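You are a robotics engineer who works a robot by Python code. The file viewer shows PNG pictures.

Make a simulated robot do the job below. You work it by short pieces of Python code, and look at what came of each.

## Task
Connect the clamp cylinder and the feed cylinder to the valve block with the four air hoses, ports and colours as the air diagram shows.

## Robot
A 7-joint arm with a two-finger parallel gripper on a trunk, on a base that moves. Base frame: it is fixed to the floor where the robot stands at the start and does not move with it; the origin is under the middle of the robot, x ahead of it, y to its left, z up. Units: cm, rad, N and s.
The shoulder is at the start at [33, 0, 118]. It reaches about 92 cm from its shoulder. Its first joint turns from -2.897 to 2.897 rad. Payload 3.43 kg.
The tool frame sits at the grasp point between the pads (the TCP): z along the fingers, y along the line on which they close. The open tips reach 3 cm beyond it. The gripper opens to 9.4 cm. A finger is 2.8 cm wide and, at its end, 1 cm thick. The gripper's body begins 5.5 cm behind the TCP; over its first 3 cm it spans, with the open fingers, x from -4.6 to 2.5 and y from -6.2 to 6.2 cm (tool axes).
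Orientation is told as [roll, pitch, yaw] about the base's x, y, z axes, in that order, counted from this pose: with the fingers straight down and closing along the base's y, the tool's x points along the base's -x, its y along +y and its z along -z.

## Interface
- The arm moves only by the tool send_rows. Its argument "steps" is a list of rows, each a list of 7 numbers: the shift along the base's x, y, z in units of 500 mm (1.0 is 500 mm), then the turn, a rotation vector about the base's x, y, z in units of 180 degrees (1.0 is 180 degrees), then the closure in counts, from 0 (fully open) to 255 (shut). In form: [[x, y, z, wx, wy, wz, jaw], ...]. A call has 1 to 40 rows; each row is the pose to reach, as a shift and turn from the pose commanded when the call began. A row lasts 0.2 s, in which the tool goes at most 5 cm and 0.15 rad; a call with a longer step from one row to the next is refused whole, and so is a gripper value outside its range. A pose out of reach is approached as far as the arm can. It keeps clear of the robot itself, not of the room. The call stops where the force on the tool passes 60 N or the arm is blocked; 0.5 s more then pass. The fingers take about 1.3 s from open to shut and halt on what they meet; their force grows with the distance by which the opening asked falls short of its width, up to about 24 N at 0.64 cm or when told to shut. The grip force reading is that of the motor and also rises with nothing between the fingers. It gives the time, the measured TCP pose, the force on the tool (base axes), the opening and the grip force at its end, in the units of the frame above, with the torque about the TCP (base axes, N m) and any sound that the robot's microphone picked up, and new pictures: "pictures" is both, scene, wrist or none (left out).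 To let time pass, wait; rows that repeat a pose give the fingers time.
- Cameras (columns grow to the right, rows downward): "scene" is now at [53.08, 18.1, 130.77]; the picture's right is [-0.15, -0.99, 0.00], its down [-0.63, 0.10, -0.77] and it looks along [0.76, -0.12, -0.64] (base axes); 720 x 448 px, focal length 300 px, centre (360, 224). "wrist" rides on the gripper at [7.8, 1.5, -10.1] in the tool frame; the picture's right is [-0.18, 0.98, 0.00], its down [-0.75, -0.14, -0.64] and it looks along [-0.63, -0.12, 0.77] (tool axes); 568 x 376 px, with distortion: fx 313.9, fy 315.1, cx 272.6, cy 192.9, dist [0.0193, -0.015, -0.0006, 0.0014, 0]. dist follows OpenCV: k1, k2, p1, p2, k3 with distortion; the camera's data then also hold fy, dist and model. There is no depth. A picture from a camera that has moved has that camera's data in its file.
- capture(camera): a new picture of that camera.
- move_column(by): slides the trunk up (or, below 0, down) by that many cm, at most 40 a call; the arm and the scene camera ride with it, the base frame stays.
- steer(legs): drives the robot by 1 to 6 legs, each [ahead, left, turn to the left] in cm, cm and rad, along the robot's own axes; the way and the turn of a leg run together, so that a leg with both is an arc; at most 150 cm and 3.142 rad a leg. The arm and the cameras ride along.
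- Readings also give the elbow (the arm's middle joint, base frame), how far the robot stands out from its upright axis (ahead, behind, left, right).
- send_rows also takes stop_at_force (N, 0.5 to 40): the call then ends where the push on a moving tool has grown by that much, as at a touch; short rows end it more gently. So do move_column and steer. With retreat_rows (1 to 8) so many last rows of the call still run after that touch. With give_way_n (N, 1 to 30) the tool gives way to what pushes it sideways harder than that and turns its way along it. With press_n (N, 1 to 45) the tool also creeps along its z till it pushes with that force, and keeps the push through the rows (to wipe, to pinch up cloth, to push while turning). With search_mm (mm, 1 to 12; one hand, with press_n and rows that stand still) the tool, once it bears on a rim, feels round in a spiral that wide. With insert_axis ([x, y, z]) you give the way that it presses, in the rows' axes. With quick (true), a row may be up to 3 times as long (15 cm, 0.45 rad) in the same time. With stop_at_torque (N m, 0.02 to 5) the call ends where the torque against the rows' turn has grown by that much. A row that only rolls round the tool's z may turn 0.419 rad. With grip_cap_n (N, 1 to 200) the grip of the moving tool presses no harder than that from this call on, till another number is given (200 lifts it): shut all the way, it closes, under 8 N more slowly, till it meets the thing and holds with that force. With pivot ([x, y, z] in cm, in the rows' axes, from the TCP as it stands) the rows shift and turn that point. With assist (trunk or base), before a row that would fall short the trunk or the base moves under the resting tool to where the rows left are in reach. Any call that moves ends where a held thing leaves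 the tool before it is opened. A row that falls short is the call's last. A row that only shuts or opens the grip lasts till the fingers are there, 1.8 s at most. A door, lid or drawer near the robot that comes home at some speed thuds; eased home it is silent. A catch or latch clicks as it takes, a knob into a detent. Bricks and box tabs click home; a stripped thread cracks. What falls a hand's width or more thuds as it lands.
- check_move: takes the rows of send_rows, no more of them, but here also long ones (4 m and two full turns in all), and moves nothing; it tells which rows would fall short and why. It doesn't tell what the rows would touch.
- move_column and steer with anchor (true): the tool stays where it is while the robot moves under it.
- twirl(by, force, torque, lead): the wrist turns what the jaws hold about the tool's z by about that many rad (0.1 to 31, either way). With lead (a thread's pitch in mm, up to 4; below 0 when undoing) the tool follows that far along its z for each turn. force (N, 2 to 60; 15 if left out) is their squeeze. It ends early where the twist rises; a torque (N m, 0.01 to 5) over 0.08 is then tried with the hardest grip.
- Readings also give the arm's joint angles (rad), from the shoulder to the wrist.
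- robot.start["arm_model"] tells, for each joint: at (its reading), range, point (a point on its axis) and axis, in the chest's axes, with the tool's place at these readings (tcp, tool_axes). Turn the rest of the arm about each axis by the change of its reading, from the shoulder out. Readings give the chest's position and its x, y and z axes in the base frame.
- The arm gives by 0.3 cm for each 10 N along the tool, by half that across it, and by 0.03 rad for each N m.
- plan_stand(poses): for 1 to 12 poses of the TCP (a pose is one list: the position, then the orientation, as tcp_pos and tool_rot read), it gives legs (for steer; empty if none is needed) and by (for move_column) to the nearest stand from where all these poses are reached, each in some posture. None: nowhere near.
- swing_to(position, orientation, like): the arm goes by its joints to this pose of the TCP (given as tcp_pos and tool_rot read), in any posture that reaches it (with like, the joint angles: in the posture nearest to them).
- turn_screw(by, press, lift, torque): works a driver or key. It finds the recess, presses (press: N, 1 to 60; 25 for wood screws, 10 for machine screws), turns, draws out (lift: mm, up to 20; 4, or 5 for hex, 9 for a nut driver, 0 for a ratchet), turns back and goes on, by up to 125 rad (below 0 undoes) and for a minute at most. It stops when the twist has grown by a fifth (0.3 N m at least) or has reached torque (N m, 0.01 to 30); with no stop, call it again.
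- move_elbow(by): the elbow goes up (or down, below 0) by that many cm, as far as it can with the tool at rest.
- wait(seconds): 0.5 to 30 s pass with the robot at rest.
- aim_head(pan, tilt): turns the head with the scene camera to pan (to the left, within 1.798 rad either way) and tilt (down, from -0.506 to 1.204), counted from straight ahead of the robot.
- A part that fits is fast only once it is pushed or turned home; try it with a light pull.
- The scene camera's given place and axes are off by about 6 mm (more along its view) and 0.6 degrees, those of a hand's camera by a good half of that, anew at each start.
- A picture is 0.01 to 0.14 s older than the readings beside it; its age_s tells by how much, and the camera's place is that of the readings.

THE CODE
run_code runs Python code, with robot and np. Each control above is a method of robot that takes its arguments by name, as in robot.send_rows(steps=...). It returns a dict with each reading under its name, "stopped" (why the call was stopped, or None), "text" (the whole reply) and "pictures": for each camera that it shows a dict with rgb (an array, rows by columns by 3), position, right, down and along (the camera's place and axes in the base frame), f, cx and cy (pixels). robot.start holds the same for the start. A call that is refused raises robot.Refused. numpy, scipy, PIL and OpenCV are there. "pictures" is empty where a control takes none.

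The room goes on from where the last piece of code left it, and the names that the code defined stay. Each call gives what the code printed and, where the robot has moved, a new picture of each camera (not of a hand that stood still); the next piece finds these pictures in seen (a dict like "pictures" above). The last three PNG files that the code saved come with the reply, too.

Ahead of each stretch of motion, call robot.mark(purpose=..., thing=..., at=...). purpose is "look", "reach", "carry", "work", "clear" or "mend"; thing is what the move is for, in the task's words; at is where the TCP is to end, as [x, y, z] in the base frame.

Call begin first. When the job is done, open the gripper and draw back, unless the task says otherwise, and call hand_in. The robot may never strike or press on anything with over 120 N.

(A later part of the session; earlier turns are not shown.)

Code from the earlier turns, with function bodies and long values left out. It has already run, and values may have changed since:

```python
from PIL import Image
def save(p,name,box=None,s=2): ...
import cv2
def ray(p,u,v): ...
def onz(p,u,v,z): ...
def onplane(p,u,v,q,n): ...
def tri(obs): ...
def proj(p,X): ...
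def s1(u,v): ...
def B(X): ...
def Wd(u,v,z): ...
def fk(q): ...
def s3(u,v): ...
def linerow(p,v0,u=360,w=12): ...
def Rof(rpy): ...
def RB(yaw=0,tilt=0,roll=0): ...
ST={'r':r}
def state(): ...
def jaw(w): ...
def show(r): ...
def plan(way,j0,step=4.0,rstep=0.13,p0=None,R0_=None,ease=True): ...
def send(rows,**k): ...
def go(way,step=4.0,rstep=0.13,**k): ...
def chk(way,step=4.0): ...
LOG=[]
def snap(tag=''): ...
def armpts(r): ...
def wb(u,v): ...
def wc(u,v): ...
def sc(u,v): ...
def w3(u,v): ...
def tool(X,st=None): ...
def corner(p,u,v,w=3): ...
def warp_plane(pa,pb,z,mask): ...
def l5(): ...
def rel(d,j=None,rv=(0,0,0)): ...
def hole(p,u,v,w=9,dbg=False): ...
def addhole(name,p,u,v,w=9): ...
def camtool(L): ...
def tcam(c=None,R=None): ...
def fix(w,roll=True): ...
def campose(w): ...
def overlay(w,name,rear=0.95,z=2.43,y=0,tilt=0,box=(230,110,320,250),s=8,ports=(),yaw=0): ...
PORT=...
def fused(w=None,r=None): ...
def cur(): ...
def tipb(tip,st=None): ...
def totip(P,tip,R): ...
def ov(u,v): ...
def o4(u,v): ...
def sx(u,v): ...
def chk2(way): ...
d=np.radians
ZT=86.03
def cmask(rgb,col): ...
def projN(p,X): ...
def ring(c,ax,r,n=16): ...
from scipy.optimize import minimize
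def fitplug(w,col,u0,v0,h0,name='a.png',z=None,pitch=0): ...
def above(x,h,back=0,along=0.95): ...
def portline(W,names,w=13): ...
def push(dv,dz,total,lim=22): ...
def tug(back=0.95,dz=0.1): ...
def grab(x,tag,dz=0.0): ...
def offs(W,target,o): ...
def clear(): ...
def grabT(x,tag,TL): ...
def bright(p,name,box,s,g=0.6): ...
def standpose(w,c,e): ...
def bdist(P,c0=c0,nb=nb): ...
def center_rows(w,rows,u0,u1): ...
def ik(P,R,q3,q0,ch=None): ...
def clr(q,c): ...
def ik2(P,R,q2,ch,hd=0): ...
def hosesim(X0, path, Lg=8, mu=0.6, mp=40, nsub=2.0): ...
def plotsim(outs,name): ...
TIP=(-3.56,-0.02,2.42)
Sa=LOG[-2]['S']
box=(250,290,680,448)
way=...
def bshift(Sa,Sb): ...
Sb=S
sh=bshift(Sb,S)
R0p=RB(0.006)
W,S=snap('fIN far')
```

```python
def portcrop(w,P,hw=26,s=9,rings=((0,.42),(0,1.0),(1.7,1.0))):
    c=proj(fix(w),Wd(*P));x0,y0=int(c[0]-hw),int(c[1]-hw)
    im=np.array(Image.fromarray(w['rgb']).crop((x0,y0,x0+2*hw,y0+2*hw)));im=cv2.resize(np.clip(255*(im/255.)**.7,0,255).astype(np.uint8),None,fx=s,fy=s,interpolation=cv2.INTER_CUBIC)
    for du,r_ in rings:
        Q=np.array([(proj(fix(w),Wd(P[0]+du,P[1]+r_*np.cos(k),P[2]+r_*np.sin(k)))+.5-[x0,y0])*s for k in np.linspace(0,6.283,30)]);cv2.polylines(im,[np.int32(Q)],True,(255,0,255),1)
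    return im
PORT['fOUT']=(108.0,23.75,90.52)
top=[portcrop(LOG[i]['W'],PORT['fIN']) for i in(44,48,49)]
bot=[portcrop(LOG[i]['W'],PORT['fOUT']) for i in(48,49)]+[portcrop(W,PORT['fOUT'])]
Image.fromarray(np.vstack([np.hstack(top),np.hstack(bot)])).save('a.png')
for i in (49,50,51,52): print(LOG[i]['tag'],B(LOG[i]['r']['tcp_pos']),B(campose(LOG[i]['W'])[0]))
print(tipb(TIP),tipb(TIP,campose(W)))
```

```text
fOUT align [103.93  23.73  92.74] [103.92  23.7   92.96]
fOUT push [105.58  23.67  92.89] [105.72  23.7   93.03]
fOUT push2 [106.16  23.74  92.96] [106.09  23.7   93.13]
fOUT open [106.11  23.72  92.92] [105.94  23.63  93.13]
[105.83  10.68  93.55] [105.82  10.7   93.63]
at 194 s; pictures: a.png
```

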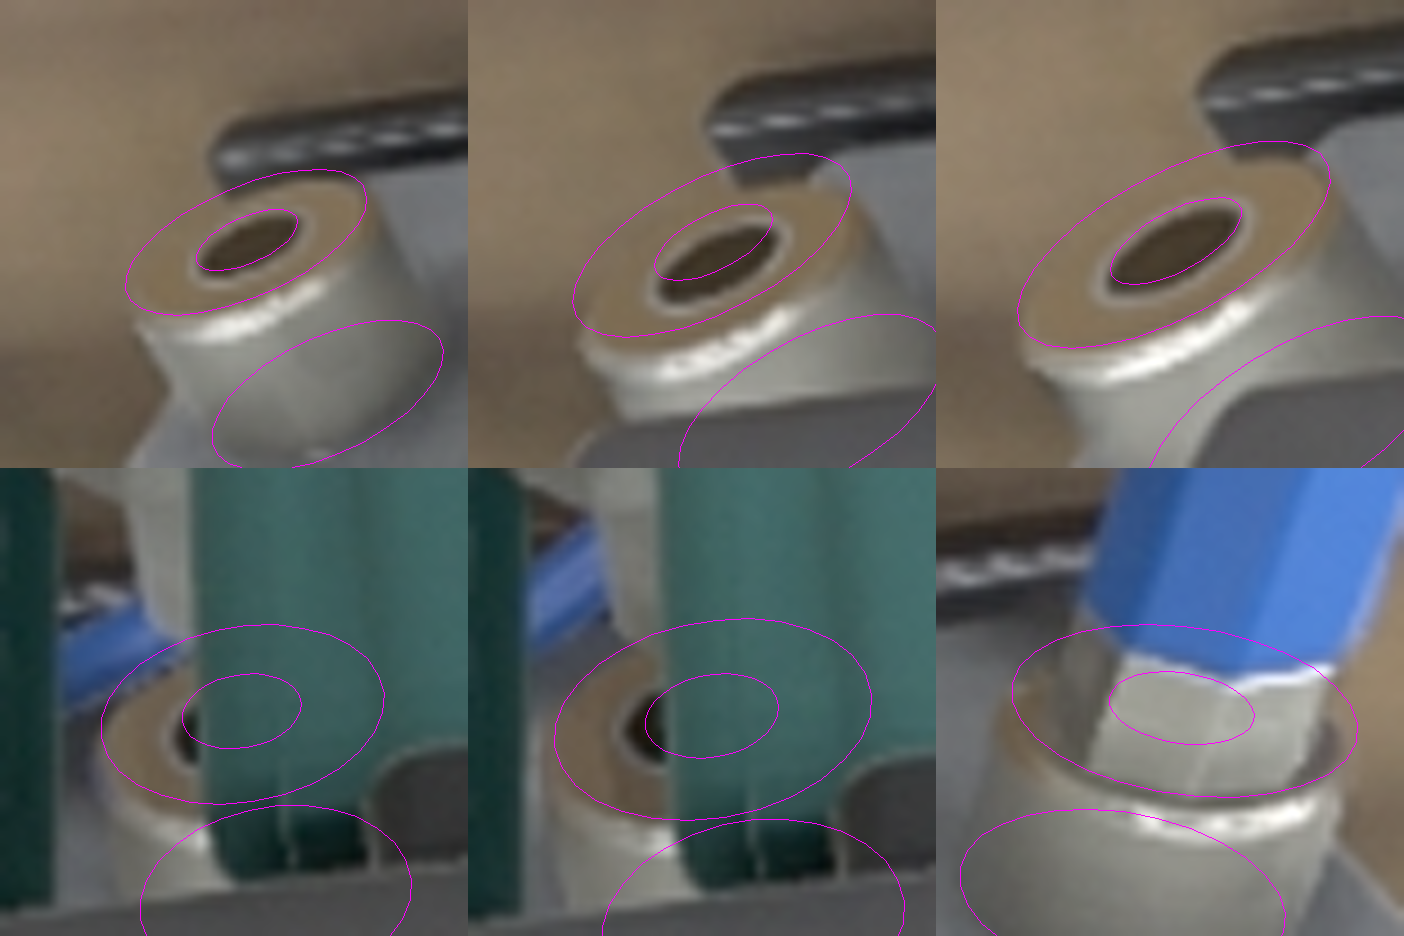

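```python
PORT['fIN']=(108.12,10.70,90.52);PORT['fOUT']=(108.05,23.68,90.52)
P=np.array(PORT['fIN'])
r=go([(totip(P+[-1.4,0,0.5],TIP,R0p),R0p,255),(totip(P+[-0.55,0,0],TIP,R0p),R0p,255)],step=1.2,stop_at_force=4)
W,S=snap('fIN align')
a=overlay(W,None,rear=0.97,z=TIP[2],ports=[PORT['fIN']],box=(250,170,320,250),s=11);b=portcrop(W,PORT['fOUT'],hw=40,s=11)
Image.fromarray(np.hstack([a,b])).save('a.png');print('tip fused',tipb(TIP),'cam',tipb(TIP,campose(W)))
```

```text
stop: None | tcp(b) [104.    10.58  92.96] rot [-0.001, 0.004, 0.005] F(b) [-0.52 -0.59 -0.8 ] T [-0.    0.02  0.  ] w 1.38 gf 23.1
   q [-0.56, 1.075, 2.063, 1.991, -0.915, -1.384, -1.63] elbow [109.29  42.14 121.86] chest [ 80.6   28.29 140.98] t 198.0
   > joints allow a turn about the tool's z of: [5.236, -2.269]
tip fused [107.61  10.6   90.54] cam [107.65  10.61  90.5 ]
at 199 s; pictures: scene, wrist, a.png
```

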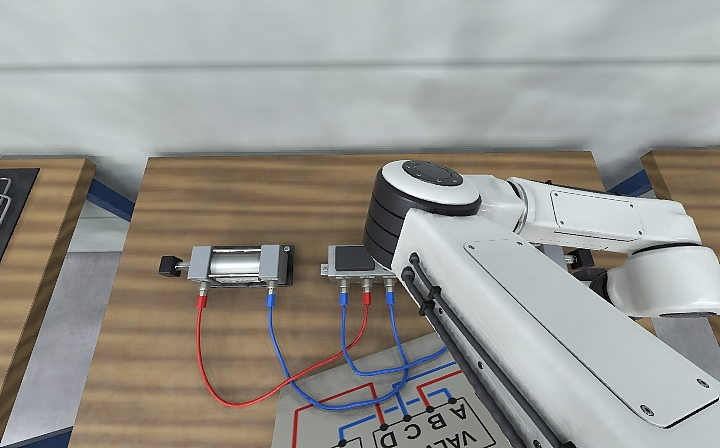

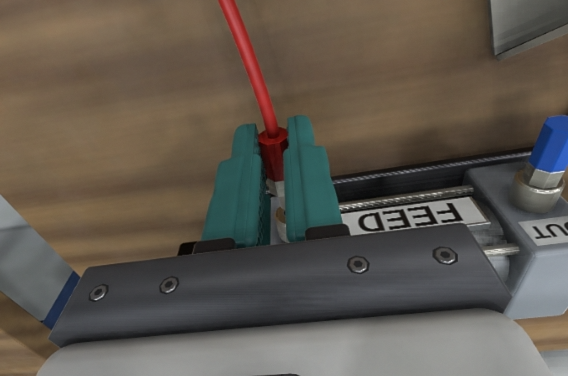

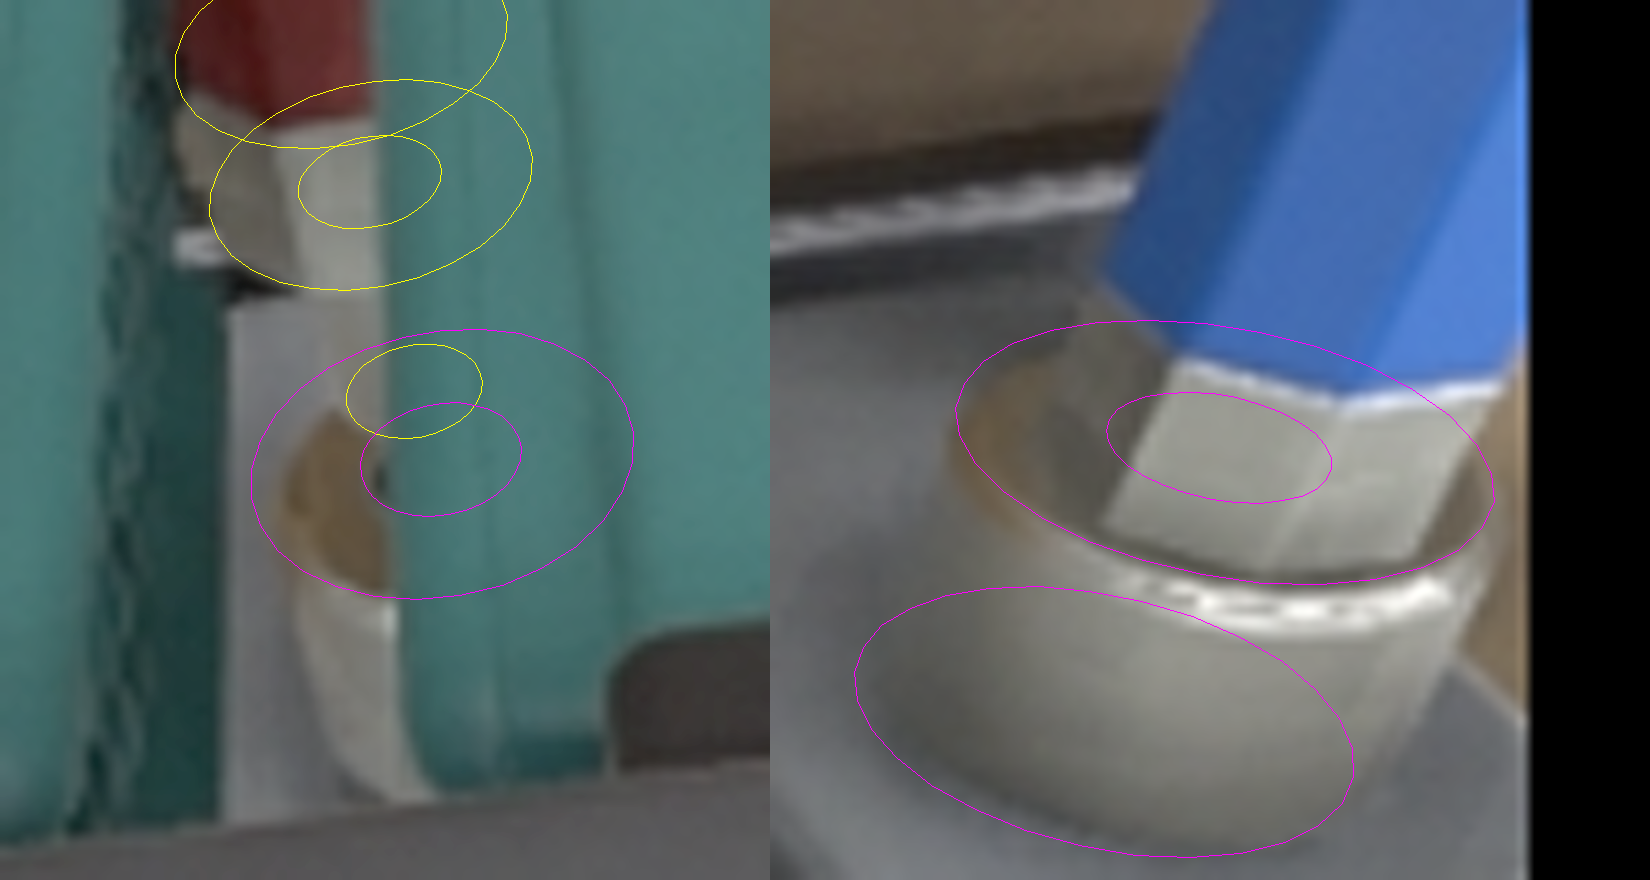

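```python
robot.mark(purpose='work',thing='red air hose into feed cylinder IN',at=list(Wd(106.1,10.78,92.96)))
r=push(0.19,0.02,2.6)
W,S=snap('fIN push');overlay(W,'a.png',rear=0.97,z=TIP[2],ports=[PORT['fIN']],box=(240,110,330,250),s=7);print('tip',tipb(TIP))
```

```text
stop: None | tcp(b) [106.07  10.67  92.95] rot [-0.003, 0.018, -0.003] F(b) [-16.5   -1.26  -0.8 ] T [-0.09  0.36  0.02] w 1.38 gf 24.2
   q [-0.564, 1.101, 2.047, 1.943, -0.967, -1.349, -1.566] elbow [109.59  42.27 122.53] chest [ 80.55  28.28 140.94] t 200.9
   > joints allow a turn about the tool's z of: [5.061, -2.269]
   > heard: snap
tip [109.61  10.69  90.51]
at 201 s; pictures: scene, wrist, a.png
```

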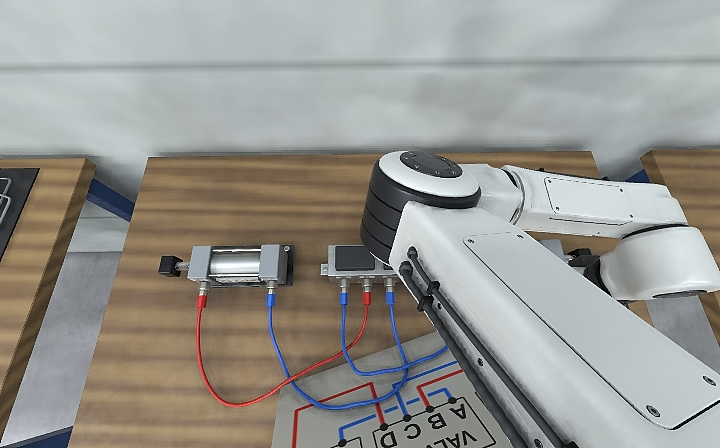

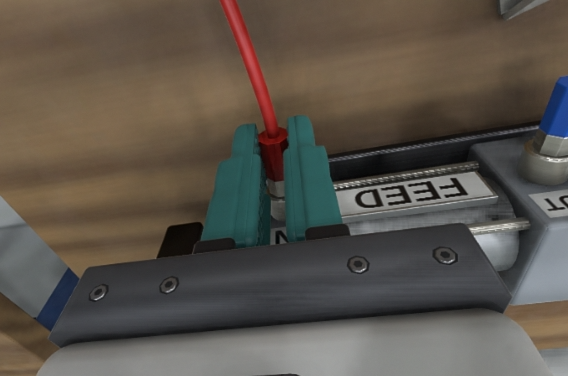

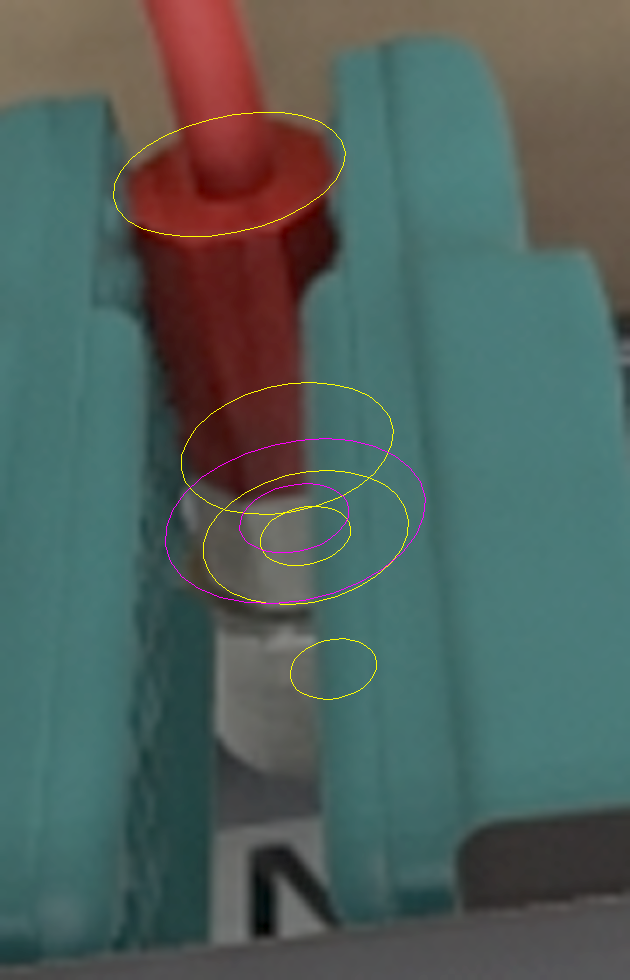

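```python
f,mv=tug(0.85,0.02);print(f,mv)
if f>1.5 and mv<0.25:
    robot.mark(purpose='clear',thing='red air hose at feed IN',at=list(Wd(105,10.5,100)))
    send([rel((0.2,0,0)),rel((0.2,0,0),jaw(2.8))]);W,S=snap('fIN open');save(W,'a.png',(200,90,360,260),5)
    robot.mark(purpose='reach',thing='red air hose, free plug for valve port D',at=list(Wd(77,6,89.2)))
    way=[((105.6,10.6,98),RB(0),jaw(2.8)),((103,7,104),RB(d(-10)),jaw(3.4)),((96,2,107),RB(d(-28)),jaw(3.4)),((86,1.5,107),RB(d(-48)),jaw(3.4)),((76.5,8,106),RB(d(-60)),jaw(3.4))]
    chk(way);r=go(way,step=3.5);print(clear());W,S=snap('R1 left far');save(W,'b.png',s=2)
```

```text
stop: None | tcp(b) [106.04  10.67  92.9 ] rot [-0.005, 0.003, 0.001] F(b) [ 0.19 -3.82 -5.4 ] T [-0.06  0.11 -0.09] w 1.38 gf 24.6
   q [-0.565, 1.098, 2.049, 1.955, -0.942, -1.354, -1.583] elbow [109.83  42.77 122.78] chest [ 80.71  28.09 140.86] t 203.8
   > joints allow a turn about the tool's z of: [5.061, -2.269]
tip before/after pull [109.61  10.69  90.51] [109.52  10.62  90.5 ]
0.19143976499664897 0.09775154933034003
at 204 s; pictures: scene, wrist
```

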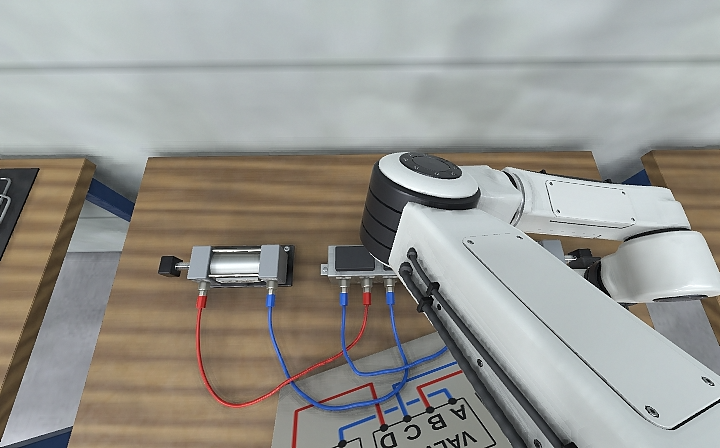

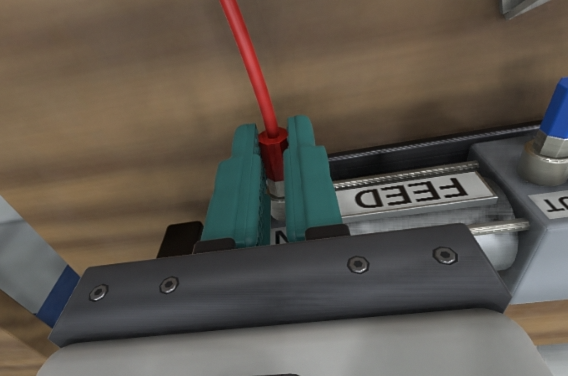

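```python
t0=tipb(TIP);r=send([rel((-0.33,-0.07,-0.1)),rel((-0.33,-0.07,-0.1))]);f=B(r['ft_force'])[0];mv=t0[0]-tipb(TIP)[0];print(f,mv)
if f>1.5 and mv<0.25:
    robot.mark(purpose='clear',thing='red air hose at feed IN',at=list(Wd(105,10.5,100)))
    send([rel((0.25,0,0)),rel((0.25,0,0),jaw(2.8))]);W,S=snap('fIN open');save(W,'a.png',(200,90,360,260),5)
    robot.mark(purpose='reach',thing='red air hose, free plug for valve port D',at=list(Wd(77,6,89.2)))
    way=[((105.6,10.6,98),RB(0),jaw(2.8)),((103,7,104),RB(d(-10)),jaw(3.4)),((96,2,107),RB(d(-28)),jaw(3.4)),((86,1.5,107),RB(d(-48)),jaw(3.4)),((76.5,8,106),RB(d(-60)),jaw(3.4))]
    chk(way);r=go(way,step=3.5);print(clear());W,S=snap('R1 left far');save(W,'b.png',s=2)
```

```text
stop: None | tcp(b) [106.06  10.71  92.9 ] rot [-0.007, -0.011, 0.001] F(b) [ 9.17 -5.55 -1.8 ] T [-0.1  -0.17 -0.06] w 1.38 gf 23.9
   q [-0.565, 1.096, 2.053, 1.963, -0.925, -1.356, -1.593] elbow [109.63  42.71 122.56] chest [ 80.72  28.1  140.87] t 204.3
   > joints allow a turn about the tool's z of: [5.061, -2.269]
9.166917237457655 -0.021267379418688392
stop: None | tcp(b) [105.69  10.71  92.95] rot [0.003, -0.004, 0.002] F(b) [ 0.15  0.33 -0.3 ] T [-0.01  0.01  0.02] w 2.8 gf 0.1
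   q [-0.559, 1.094, 2.051, 1.958, -0.934, -1.365, -1.593] elbow [109.81  42.29 122.29] chest [ 80.67  28.11 140.88] t 205.2
   > joints allow a turn about the tool's z of: [5.061, -2.269]
13 rows: every row is in reach
stop: None | tcp(b) [ 76.54   7.97 105.94] rot [-0.004, 0.002, -1.041] F(b) [ 0.04  0.41 -0.1 ] T [ 0.01  0.01 -0.03] w 3.4 gf 0.1
   q [0.401, 1.112, 1.925, 2.473, -1.018, -1.723, -1.878] elbow [109.11  11.7  123.66] chest [ 80.65  28.19 140.91] t 208.5
   > joints allow a turn about the tool's z of: [5.76, -1.396]
{'upper': 20.0, 'fore': 17.8, 'wrist': 21.4, 'hand': 16.3}
at 209 s; pictures: scene, wrist, a.png, b.png
```

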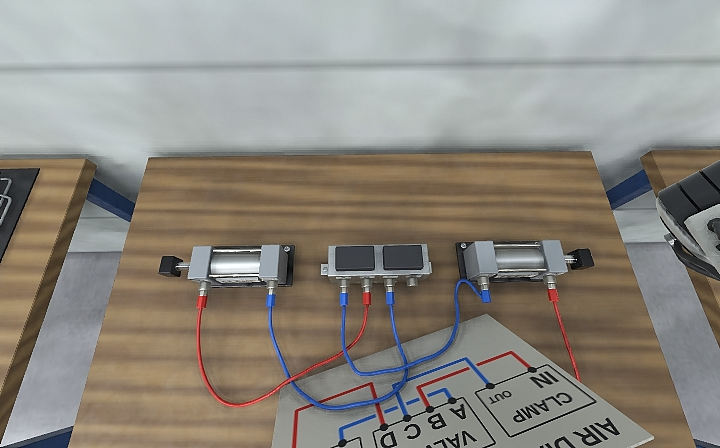

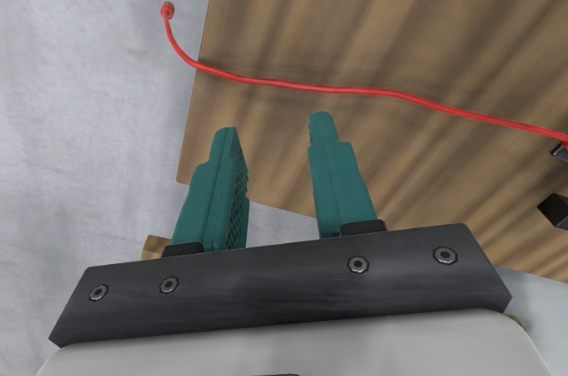

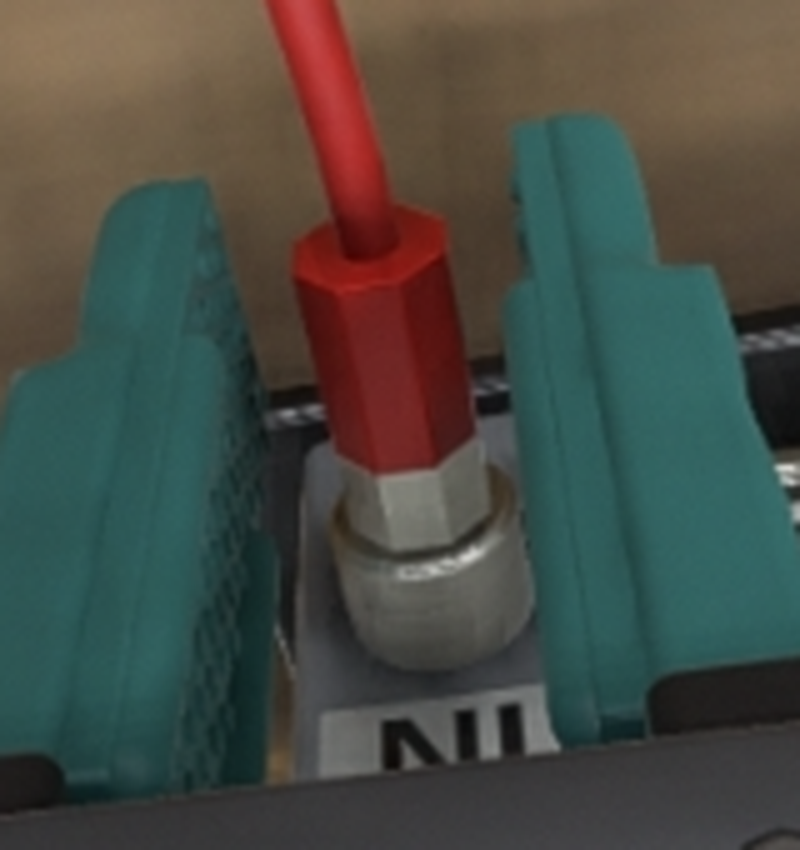

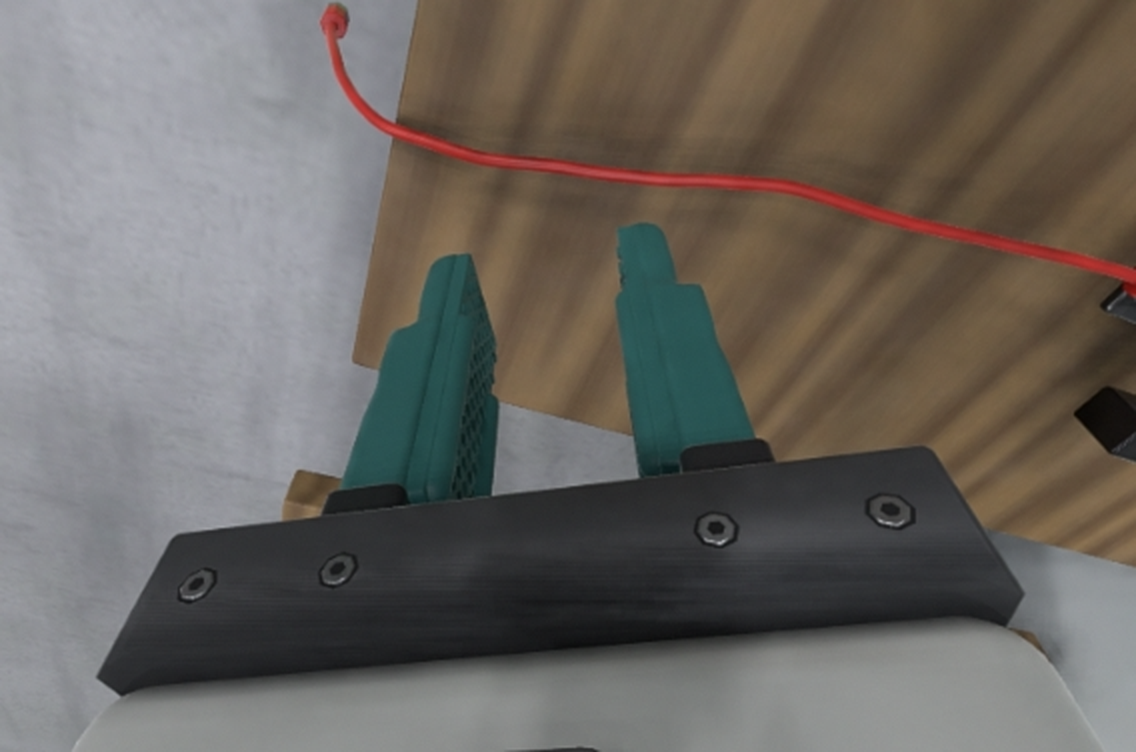

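```python
cam=fix(W);m=cmask(W['rgb'],'r')
pts=[]
for c in range(196,566,12):
    ys=np.nonzero(m[:,c])[0];ys=ys[ys>40]
    if len(ys): pts.append(B(onz(cam,c,ys.mean(),ZT+0.3)))
HP=np.array(pts);print(HP[:,:2].round(1).tolist())
print('edge',B(onz(cam,197,60,ZT)),B(onz(cam,208,2,ZT)),B(onz(cam,177,181,ZT)))
for z in(82,79,76,73): 
    X=onz(cam,167.5,10,z);print(z,B(X),'px width',1.52*314/((X-cam['position'])@cam['along']))
bright(W,'a.png',(140,0,230,90),10,0.9);print(B(cam['position']))
```

```text
[[70.1, 4.1], [71.2, 4.1], [72.4, 4.1], [73.6, 4.2], [74.8, 4.3], [75.9, 4.5], [77.0, 4.8], [78.2, 5.1], [79.3, 5.4], [80.5, 5.6], [81.7, 5.9], [82.8, 6.2], [84.0, 6.5], [85.1, 6.9], [86.2, 7.3], [87.4, 7.6], [88.6, 7.9], [89.8, 8.1], [91.2, 8.2], [92.6, 8.2], [94.0, 8.3], [95.3, 8.4], [96.7, 8.6], [98.1, 8.7], [99.5, 8.9], [100.9, 9.1], [102.3, 9.2], [103.7, 9.4], [105.2, 9.6], [106.7, 9.8], [108.2, 10.0]]
edge [70.08  4.42 86.03] [70.06  9.4  86.03] [ 70.49 -10.69  86.03]
82 [66.03  6.57 82.  ] px width 15.594171971645807
79 [65.36  5.77 79.  ] px width 14.355686969550414
76 [64.7   4.98 76.  ] px width 13.299448311904149
73 [64.04  4.18 73.  ] px width 12.387985865731116
[ 73.69  15.8  116.77]
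at 209 s; pictures: a.png
```

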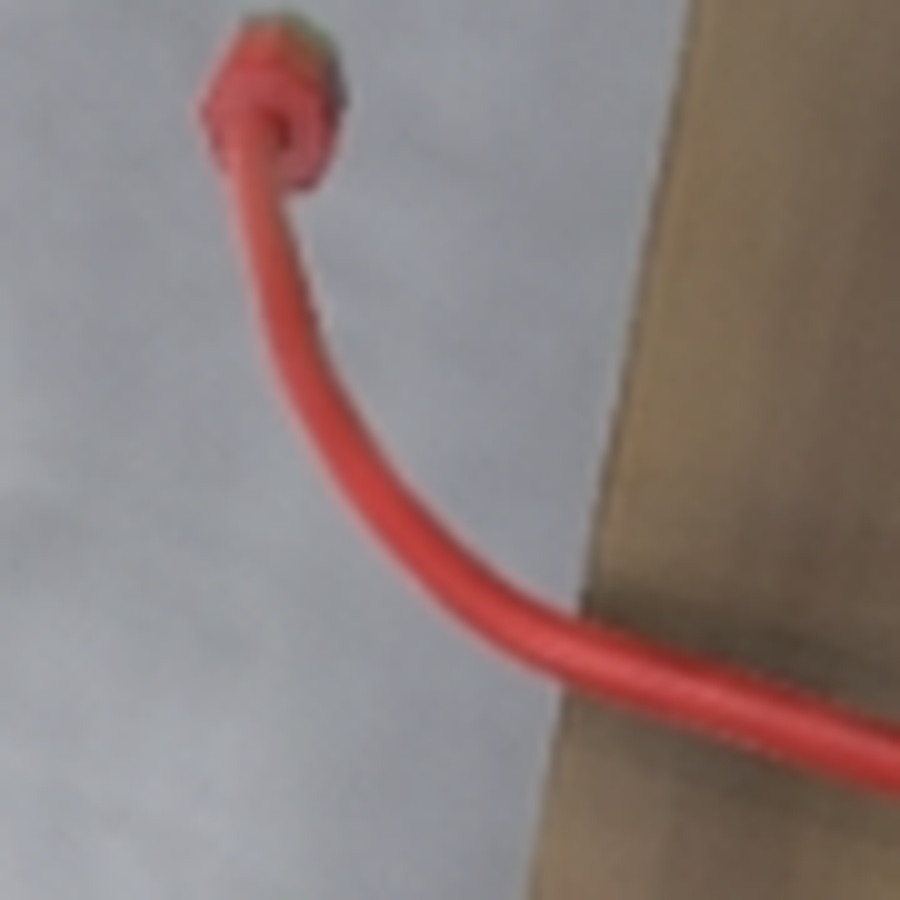

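```python
def relax(X,fixed,Lg,mu,mp,Nf,EU=70.1):
    n=len(X);l=2.0;EI=Lg**3;wt=np.full(n,l);wt[-3:]+=mp/3
    kb=np.full(n-2,EI/l**3);kb[-2:]*=[2,10];ks=3000.;kc=300.;Xp=X.copy();X=X.copy()
    for i,p in fixed.items(): X[i]=p
    fr=np.array([i for i in range(n) if i not in fixed])
    def pen(Y):
        a=np.stack([86.4-Y[:,2],Y[:,0]-EU+.3,Y[:,1]+10.6],1);k=a.argmin(1);return np.maximum(a.min(1),0),k
    def E(z):
        Y=X.copy();Y[fr]=z.reshape(-1,3);G=np.zeros_like(Y)
        e=np.diff(Y,axis=0);L=np.linalg.norm(e,axis=1);en=.5*ks*((L-l)**2).sum();g=ks*((L-l)/L)[:,None]*e;G[1:]+=g;G[:-1]-=g
        c=Y[2:]-2*Y[1:-1]+Y[:-2];en+=.5*(kb*(c**2).sum(1)).sum();g=kb[:,None]*c;G[2:]+=g;G[1:-1]-=2*g;G[:-2]+=g
        en+=wt@Y[:,2];G[:,2]+=wt
        p,k=pen(Y);en+=.5*kc*(p**2).sum();G[:,2]-=kc*p*(k==0);G[:,0]+=kc*p*(k==1);G[:,1]+=kc*p*(k==2)
        dl=Y[:,:2]-Xp[:,:2];s=np.sqrt((dl**2).sum(1)+.03**2);en+=mu*Nf@s;G[:,:2]+=(mu*Nf/s)[:,None]*dl
        return en,G[fr].ravel()
    r=minimize(E,X[fr].ravel(),jac=True,method='L-BFGS-B',options=dict(maxiter=400));X[fr]=r.x.reshape(-1,3)
    p,k=pen(X);return X,kc*p*(k==0)
def resamp(P,n,l=2.):
    P=np.array(P,float);s=np.r_[0,np.cumsum(np.linalg.norm(np.diff(P,axis=0),axis=1))];return np.stack([np.interp(np.arange(n)*l,s,P[:,k]) for k in range(3)],1)
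XH=resamp([(107,10.7,90.5),(105,10.7,90.5),(98,9.6,88.5),(90,8.2,86.4),(82,6,86.4),(74,4.2,86.4),(70,4.1,86.4),(67,4.5,84),(65.3,5,79),(64.7,5,70),(64.7,5,60)],29)
def midsim(path,gi,Lg,mu,mp):
    X=XH.copy();base={0:XH[0],1:XH[1]};Nf=np.where(X[:,0]>70,2.,0);X,Nf=relax(X,base,Lg,mu,mp,Nf);out=[X]
    for (Pa,ya),(Pb,yb) in zip(path[:-1],path[1:]):
        m=int(max(np.linalg.norm(np.subtract(Pb,Pa))/2.5,abs(yb-ya)/10))+1
        for t in np.linspace(0,1,m+1)[1:]:
            P=np.array(Pa)*(1-t)+np.array(Pb)*t-[0,0,2.7];y=d(ya*(1-t)+yb*t);h=np.array([np.cos(y),np.sin(y),0])
            X,Nf=relax(X,{**base,gi:P+h,gi+1:P-h},Lg,mu,mp,Nf)
        out.append(X)
    for k in range(4): X,Nf=relax(X,base,Lg,mu,mp,Nf)
    out.append(X);return out
gi=int(np.argmin(abs(XH[:,0]-74)));print(gi,XH[gi],XH[-3])
path=[((73,4.1,89.1),3),((78,4,99),0),((86,1,102),-15),((92,-3,95),-35),((93,-4,89.2),-40)]
outs=[midsim(path,gi,Lg,mu,mp) for Lg,mu,mp in[(8,.5,21),(10,.3,40),(12,.3,40)]];plotsim(outs,'a.png')
for o in outs: print([X[-3].round(0).tolist() for X in o],np.degrees(np.arctan2(*(o[-1][-1]-o[-1][-3])[1::-1])))
```

```text
17 [74.24  4.25 86.4 ] [65.    5.   74.43]
[[68.0, 4.0, 73.0], [69.0, 4.0, 83.0], [73.0, 3.0, 89.0], [77.0, 2.0, 87.0], [77.0, 2.0, 86.0], [76.0, 1.0, 86.0]] 124.59615914783568
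[[68.0, 4.0, 73.0], [69.0, 4.0, 83.0], [73.0, 3.0, 89.0], [77.0, 3.0, 87.0], [77.0, 2.0, 86.0], [76.0, 0.0, 86.0]] 120.16171367440684
[[67.0, 4.0, 73.0], [69.0, 4.0, 83.0], [73.0, 4.0, 89.0], [77.0, 3.0, 87.0], [78.0, 3.0, 86.0], [75.0, 0.0, 86.0]] 109.69070416644408
at 209 s; pictures: a.png
```

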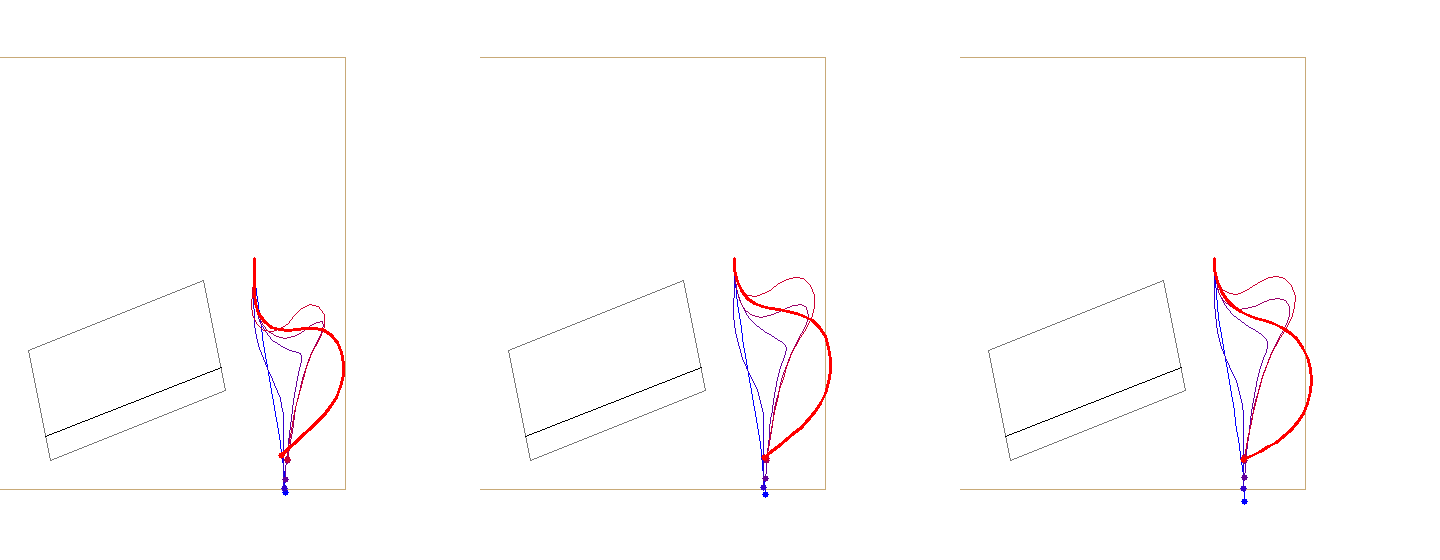

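```python
gi=18
path=[((71.5,4.1,89.1),3),((77,4,100),0),((86,3,106),-15),((94,0,106),-35),((97,-5,99),-50),((98,-7,94),-55)]
outs=[midsim(path,gi,Lg,mu,mp) for Lg,mu,mp in[(8,.5,21),(10,.3,40),(12,.3,40)]];plotsim(outs,'a.png')
for o in outs: print([X[-3].round(0).tolist() for X in o],np.degrees(np.arctan2(*(o[-1][-1]-o[-1][-3])[1::-1])))
CORN=[Wd(76.2,58.3,112.5),Wd(88.6,17.6,112.5),Wd(103.3,22.4,86),Wd(90.9,63.0,86)]
for P,y in [((71.5,4.1,89.1),3),((83,1,89),-60),((80,4,89),-50),((106,37.6,93),-180)]:
    for q2 in (0.95,1.2):
        q,cst,c=ik2(P,RB(d(y)),q2,(80.6,28.2,141));print('  ',P,y,np.round(q,2),round(cst,4),*clr(q,c))
```

```text
[[68.0, 4.0, 73.0], [70.0, 4.0, 85.0], [81.0, 4.0, 90.0], [90.0, 3.0, 90.0], [89.0, 4.0, 88.0], [89.0, 3.0, 86.0], [86.0, 2.0, 86.0]] 85.26874167338485
[[68.0, 4.0, 73.0], [70.0, 4.0, 85.0], [80.0, 5.0, 91.0], [89.0, 3.0, 91.0], [88.0, 4.0, 89.0], [89.0, 4.0, 87.0], [85.0, 2.0, 86.0]] 84.44570761937428
[[67.0, 4.0, 73.0], [69.0, 4.0, 86.0], [79.0, 5.0, 92.0], [88.0, 4.0, 92.0], [88.0, 4.0, 89.0], [89.0, 4.0, 87.0], [81.0, -0.0, 86.0]] 98.23133627830497
   (71.5, 4.1, 89.1) 3 [ 0.57  0.95  2.16  2.   -0.76 -1.4  -2.89] 0.0 [103.  10. 118.] {'upper': 14.6, 'fore': 12.9, 'wrist': 22.0, 'hand': 22.0}
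   (71.5, 4.1, 89.1) 3 [ 0.87  1.2   2.29  2.   -0.83 -1.18  3.  ] 0.0017 [100.   0. 125.] {'upper': 20.3, 'fore': 19.0, 'wrist': 21.8, 'hand': 21.8}
   (83, 1, 89) -60 [ 0.16  0.95  2.12  1.96 -0.78 -1.4  -1.33] 0.0 [109.  20. 118.] {'upper': 17.6, 'fore': 13.1, 'wrist': 17.8, 'hand': 17.8}
   (83, 1, 89) -60 [ 0.42  1.2   2.26  1.94 -0.92 -1.14 -1.6 ] 0.0 [110.  12. 125.] {'upper': 21.5, 'fore': 17.6, 'wrist': 17.8, 'hand': 17.8}
   (80, 4, 89) -50 [ 0.2   0.95  2.2   2.04 -0.73 -1.41 -1.65] 0.0 [108.  19. 118.] {'upper': 17.2, 'fore': 11.3, 'wrist': 16.4, 'hand': 16.4}
   (80, 4, 89) -50 [ 0.5   1.2   2.31  2.02 -0.86 -1.15 -1.95] 0.0 [109.  10. 125.] {'upper': 21.0, 'fore': 16.0, 'wrist': 16.4, 'hand': 16.4}
   (106, 37.6, 93) -180 [-1.72  0.95  2.06  2.06 -0.8  -1.51  2.61] 0.0 [ 80.  58. 118.] {'upper': 6.4, 'fore': 6.4, 'wrist': 19.9, 'hand': 12.7}
   (106, 37.6, 93) -180 [-1.49  1.2   2.17  2.05 -0.94 -1.26  2.36] 0.0 [ 87.  62. 126.] {'upper': 17.1, 'fore': 17.1, 'wrist': 19.9, 'hand': 12.7}
at 209 s; pictures: a.png
```

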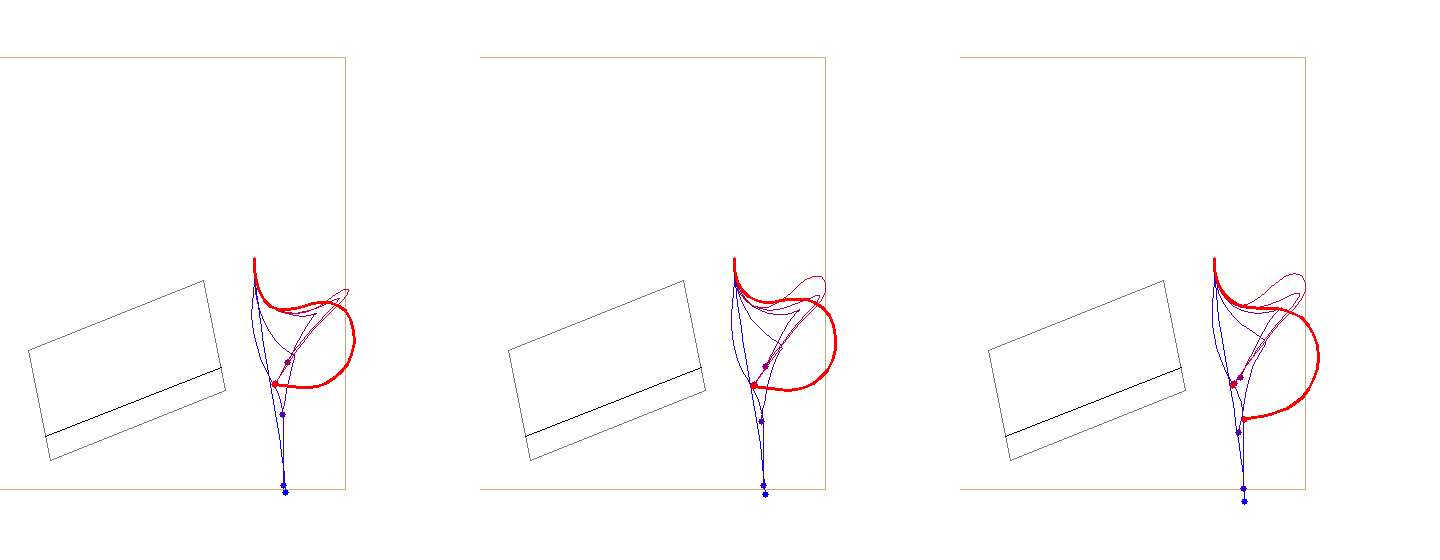

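```python
robot.mark(purpose='mend',thing='red air hose, end hanging over the bench edge',at=list(Wd(72,4.1,89.2)))
way=[((73.5,5,99),RB(d(-30)),jaw(3.2)),((72,4.1,92.5),RB(d(-12)),jaw(3.0))]
chk(way);r=go(way,step=3);print(clear());W2,S=snap('R1 hose pre')
cam=fix(W2);m=cmask(W2['rgb'],'r')
for rr in range(5,235,15):
    xs=np.nonzero(m[rr])[0]
    if len(xs): print(rr,len(xs),B(onz(cam,xs.mean(),rr,ZT+0.3)).round(2))
```

```text
8 rows: every row is in reach
stop: None | tcp(b) [71.85  4.23 92.4 ] rot [0.0, 0.002, -0.217] F(b) [ 1.07 -1.05 -0.2 ] T [-0.02  0.02 -0.01] w 3.08 gf 0.0
   q [0.33, 0.761, 2.065, 2.112, -0.658, -1.662, -2.4] elbow [102.37  16.99 112.87] chest [ 80.59  28.24 140.89] t 210.6
   > joints allow a turn about the tool's z of: [6.283, -1.222]
{'upper': 11.3, 'fore': 8.1, 'wrist': 21.5, 'hand': 21.5}
5 9 [65.98  4.54 86.33]
20 9 [66.6   4.43 86.33]
35 10 [67.23  4.25 86.33]
50 9 [67.91  4.1  86.33]
65 10 [68.66  3.99 86.33]
80 12 [69.46  3.9  86.33]
95 13 [70.37  3.93 86.33]
110 13 [71.37  4.04 86.33]
125 12 [72.43  4.13 86.33]
140 11 [73.54  4.17 86.33]
155 11 [74.76  4.3  86.33]
170 7 [76.05  4.37 86.33]
at 211 s; pictures: scene, wrist
```

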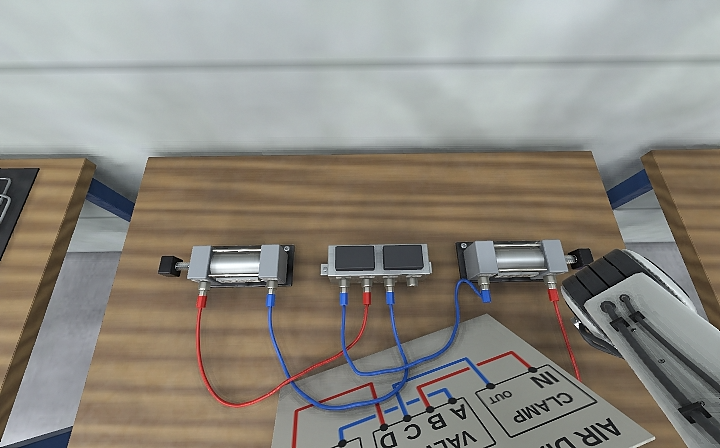

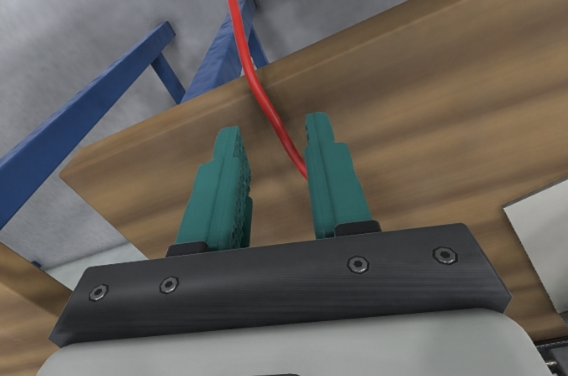

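```python
Sa=LOG[-2]['S'];box=(250,290,680,448)
a=cv2.resize(Sa['rgb'][box[1]:box[3],box[0]:box[2]],None,fx=3.3,fy=3.3,interpolation=cv2.INTER_CUBIC);b=cv2.resize(S['rgb'][box[1]:box[3],box[0]:box[2]],None,fx=3.3,fy=3.3,interpolation=cv2.INTER_CUBIC)
Image.fromarray(np.vstack([a,b])).save('a.png');print(bshift(Sa,S))
r=robot.move_elbow(by=7);ST['r']=r;show(r);print(clear());W,S=snap('elbow up');print(bshift(Sa,S))
```

```text
[0.4 0.1]
stop: None | tcp(b) [71.85  4.26 92.4 ] rot [-0.001, 0.001, -0.215] F(b) [0.38 0.16 0.  ] T [-0.01  0.01  0.02] w 3.08 gf 0.0
   q [0.593, 1.018, 2.128, 2.086, -0.815, -1.436, -2.683] elbow [104.02   8.45 119.92] chest [ 80.68  28.21 140.99] t 211.7
{'upper': 16.4, 'fore': 14.5, 'wrist': 21.4, 'hand': 21.4}
[ 0.13 -0.04]
at 212 s; pictures: scene, wrist, a.png
```

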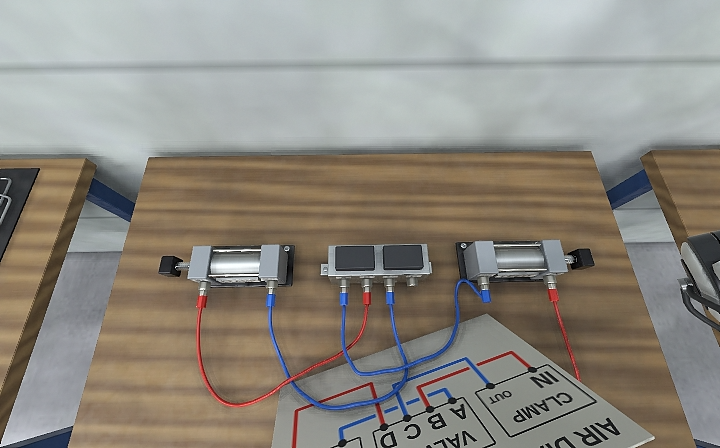

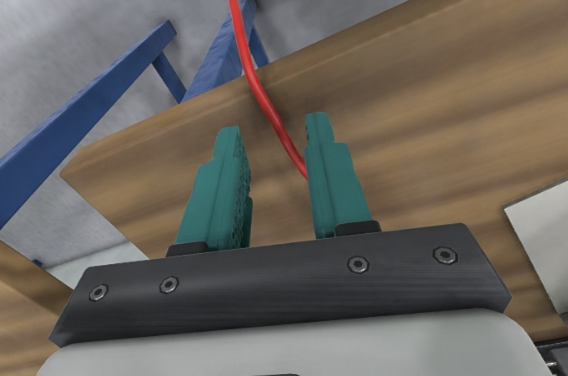

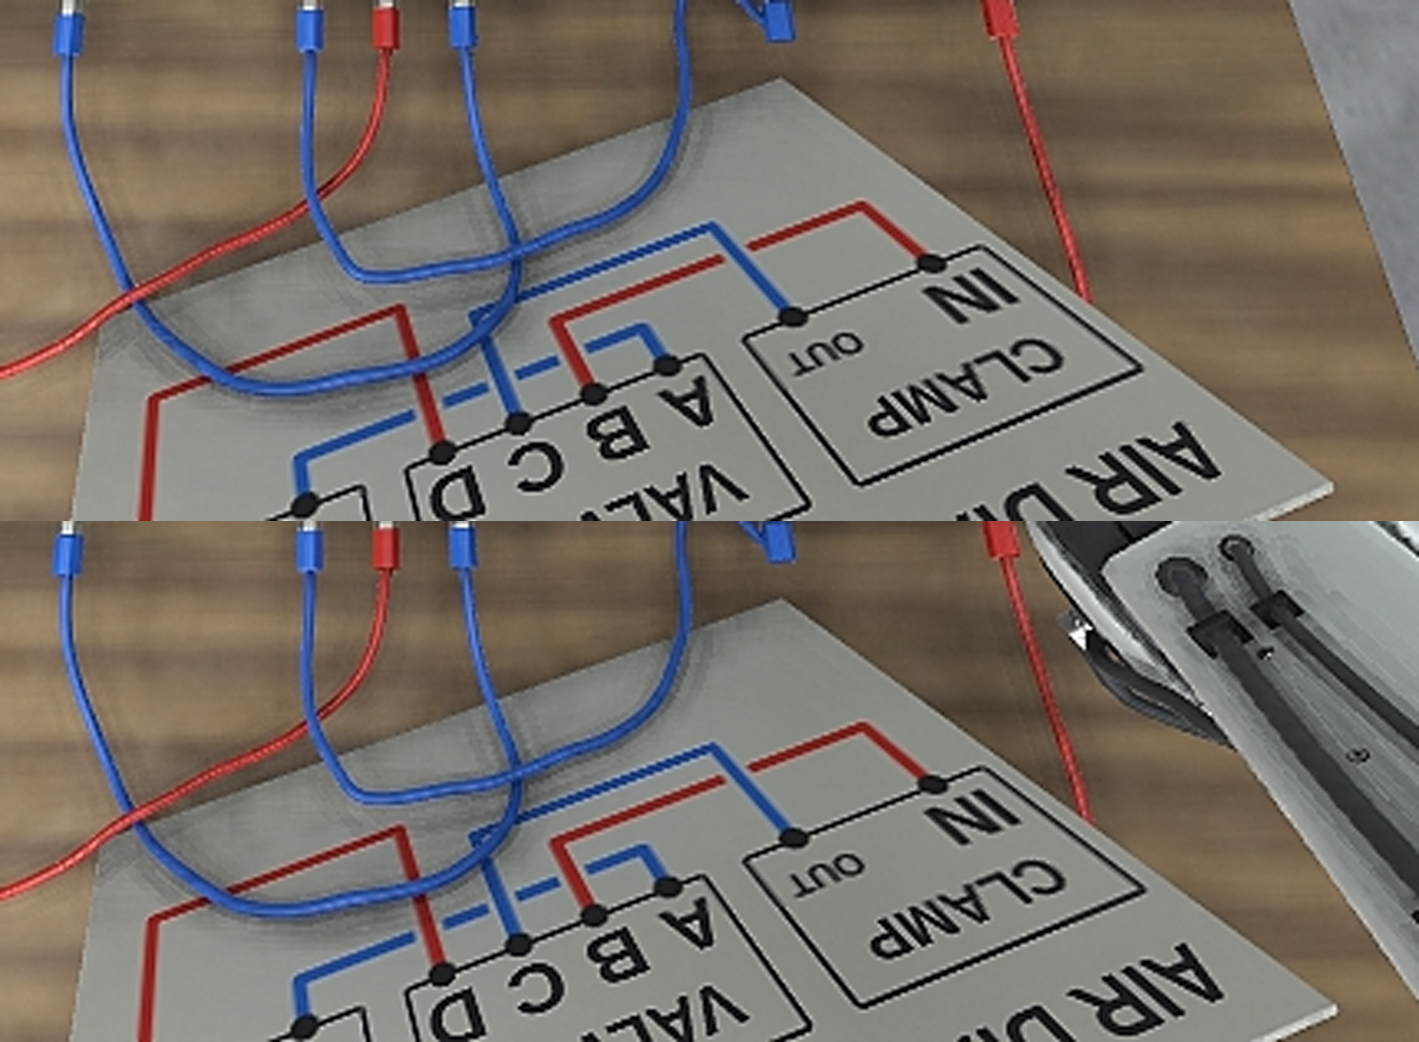

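```python
r=go([((71.75,4.1,89.25),RB(d(-10)),jaw(2.6))],step=0.9,stop_at_force=4);print(clear())
r=send([rel((0,0,0),255)],grip_cap_n=12);W,S=snap('R1 hose grip');save(W,'a.png',(180,40,380,260),4)
```

```text
stop: None | tcp(b) [71.79  3.96 89.18] rot [0.0, 0.0, -0.174] F(b) [ 0.61 -0.01  0.1 ] T [0.02 0.01 0.02] w 2.66 gf 0.1
   q [0.52, 0.92, 2.147, 2.009, -0.74, -1.433, -2.62] elbow [103.74  10.99 116.91] chest [ 80.68  28.2  140.99] t 213.6
   > joints allow a turn about the tool's z of: [6.283, -1.222]
{'upper': 14.1, 'fore': 12.1, 'wrist': 21.7, 'hand': 21.7}
stop: None | tcp(b) [71.8   3.92 89.2 ] rot [-0.001, 0.002, -0.173] F(b) [0.6 0.7 0.7] T [-0.05  0.05  0.04] w 0.56 gf 11.2
   q [0.518, 0.92, 2.145, 2.011, -0.74, -1.433, -2.62] elbow [103.21  11.3  116.91] chest [ 80.68  28.2  140.99] t 215.2
   > mean force: [0.35, -0.25, 0.17]
   > joints allow a turn about the tool's z of: [6.283, -1.222]
at 215 s; pictures: scene, wrist, a.png
```

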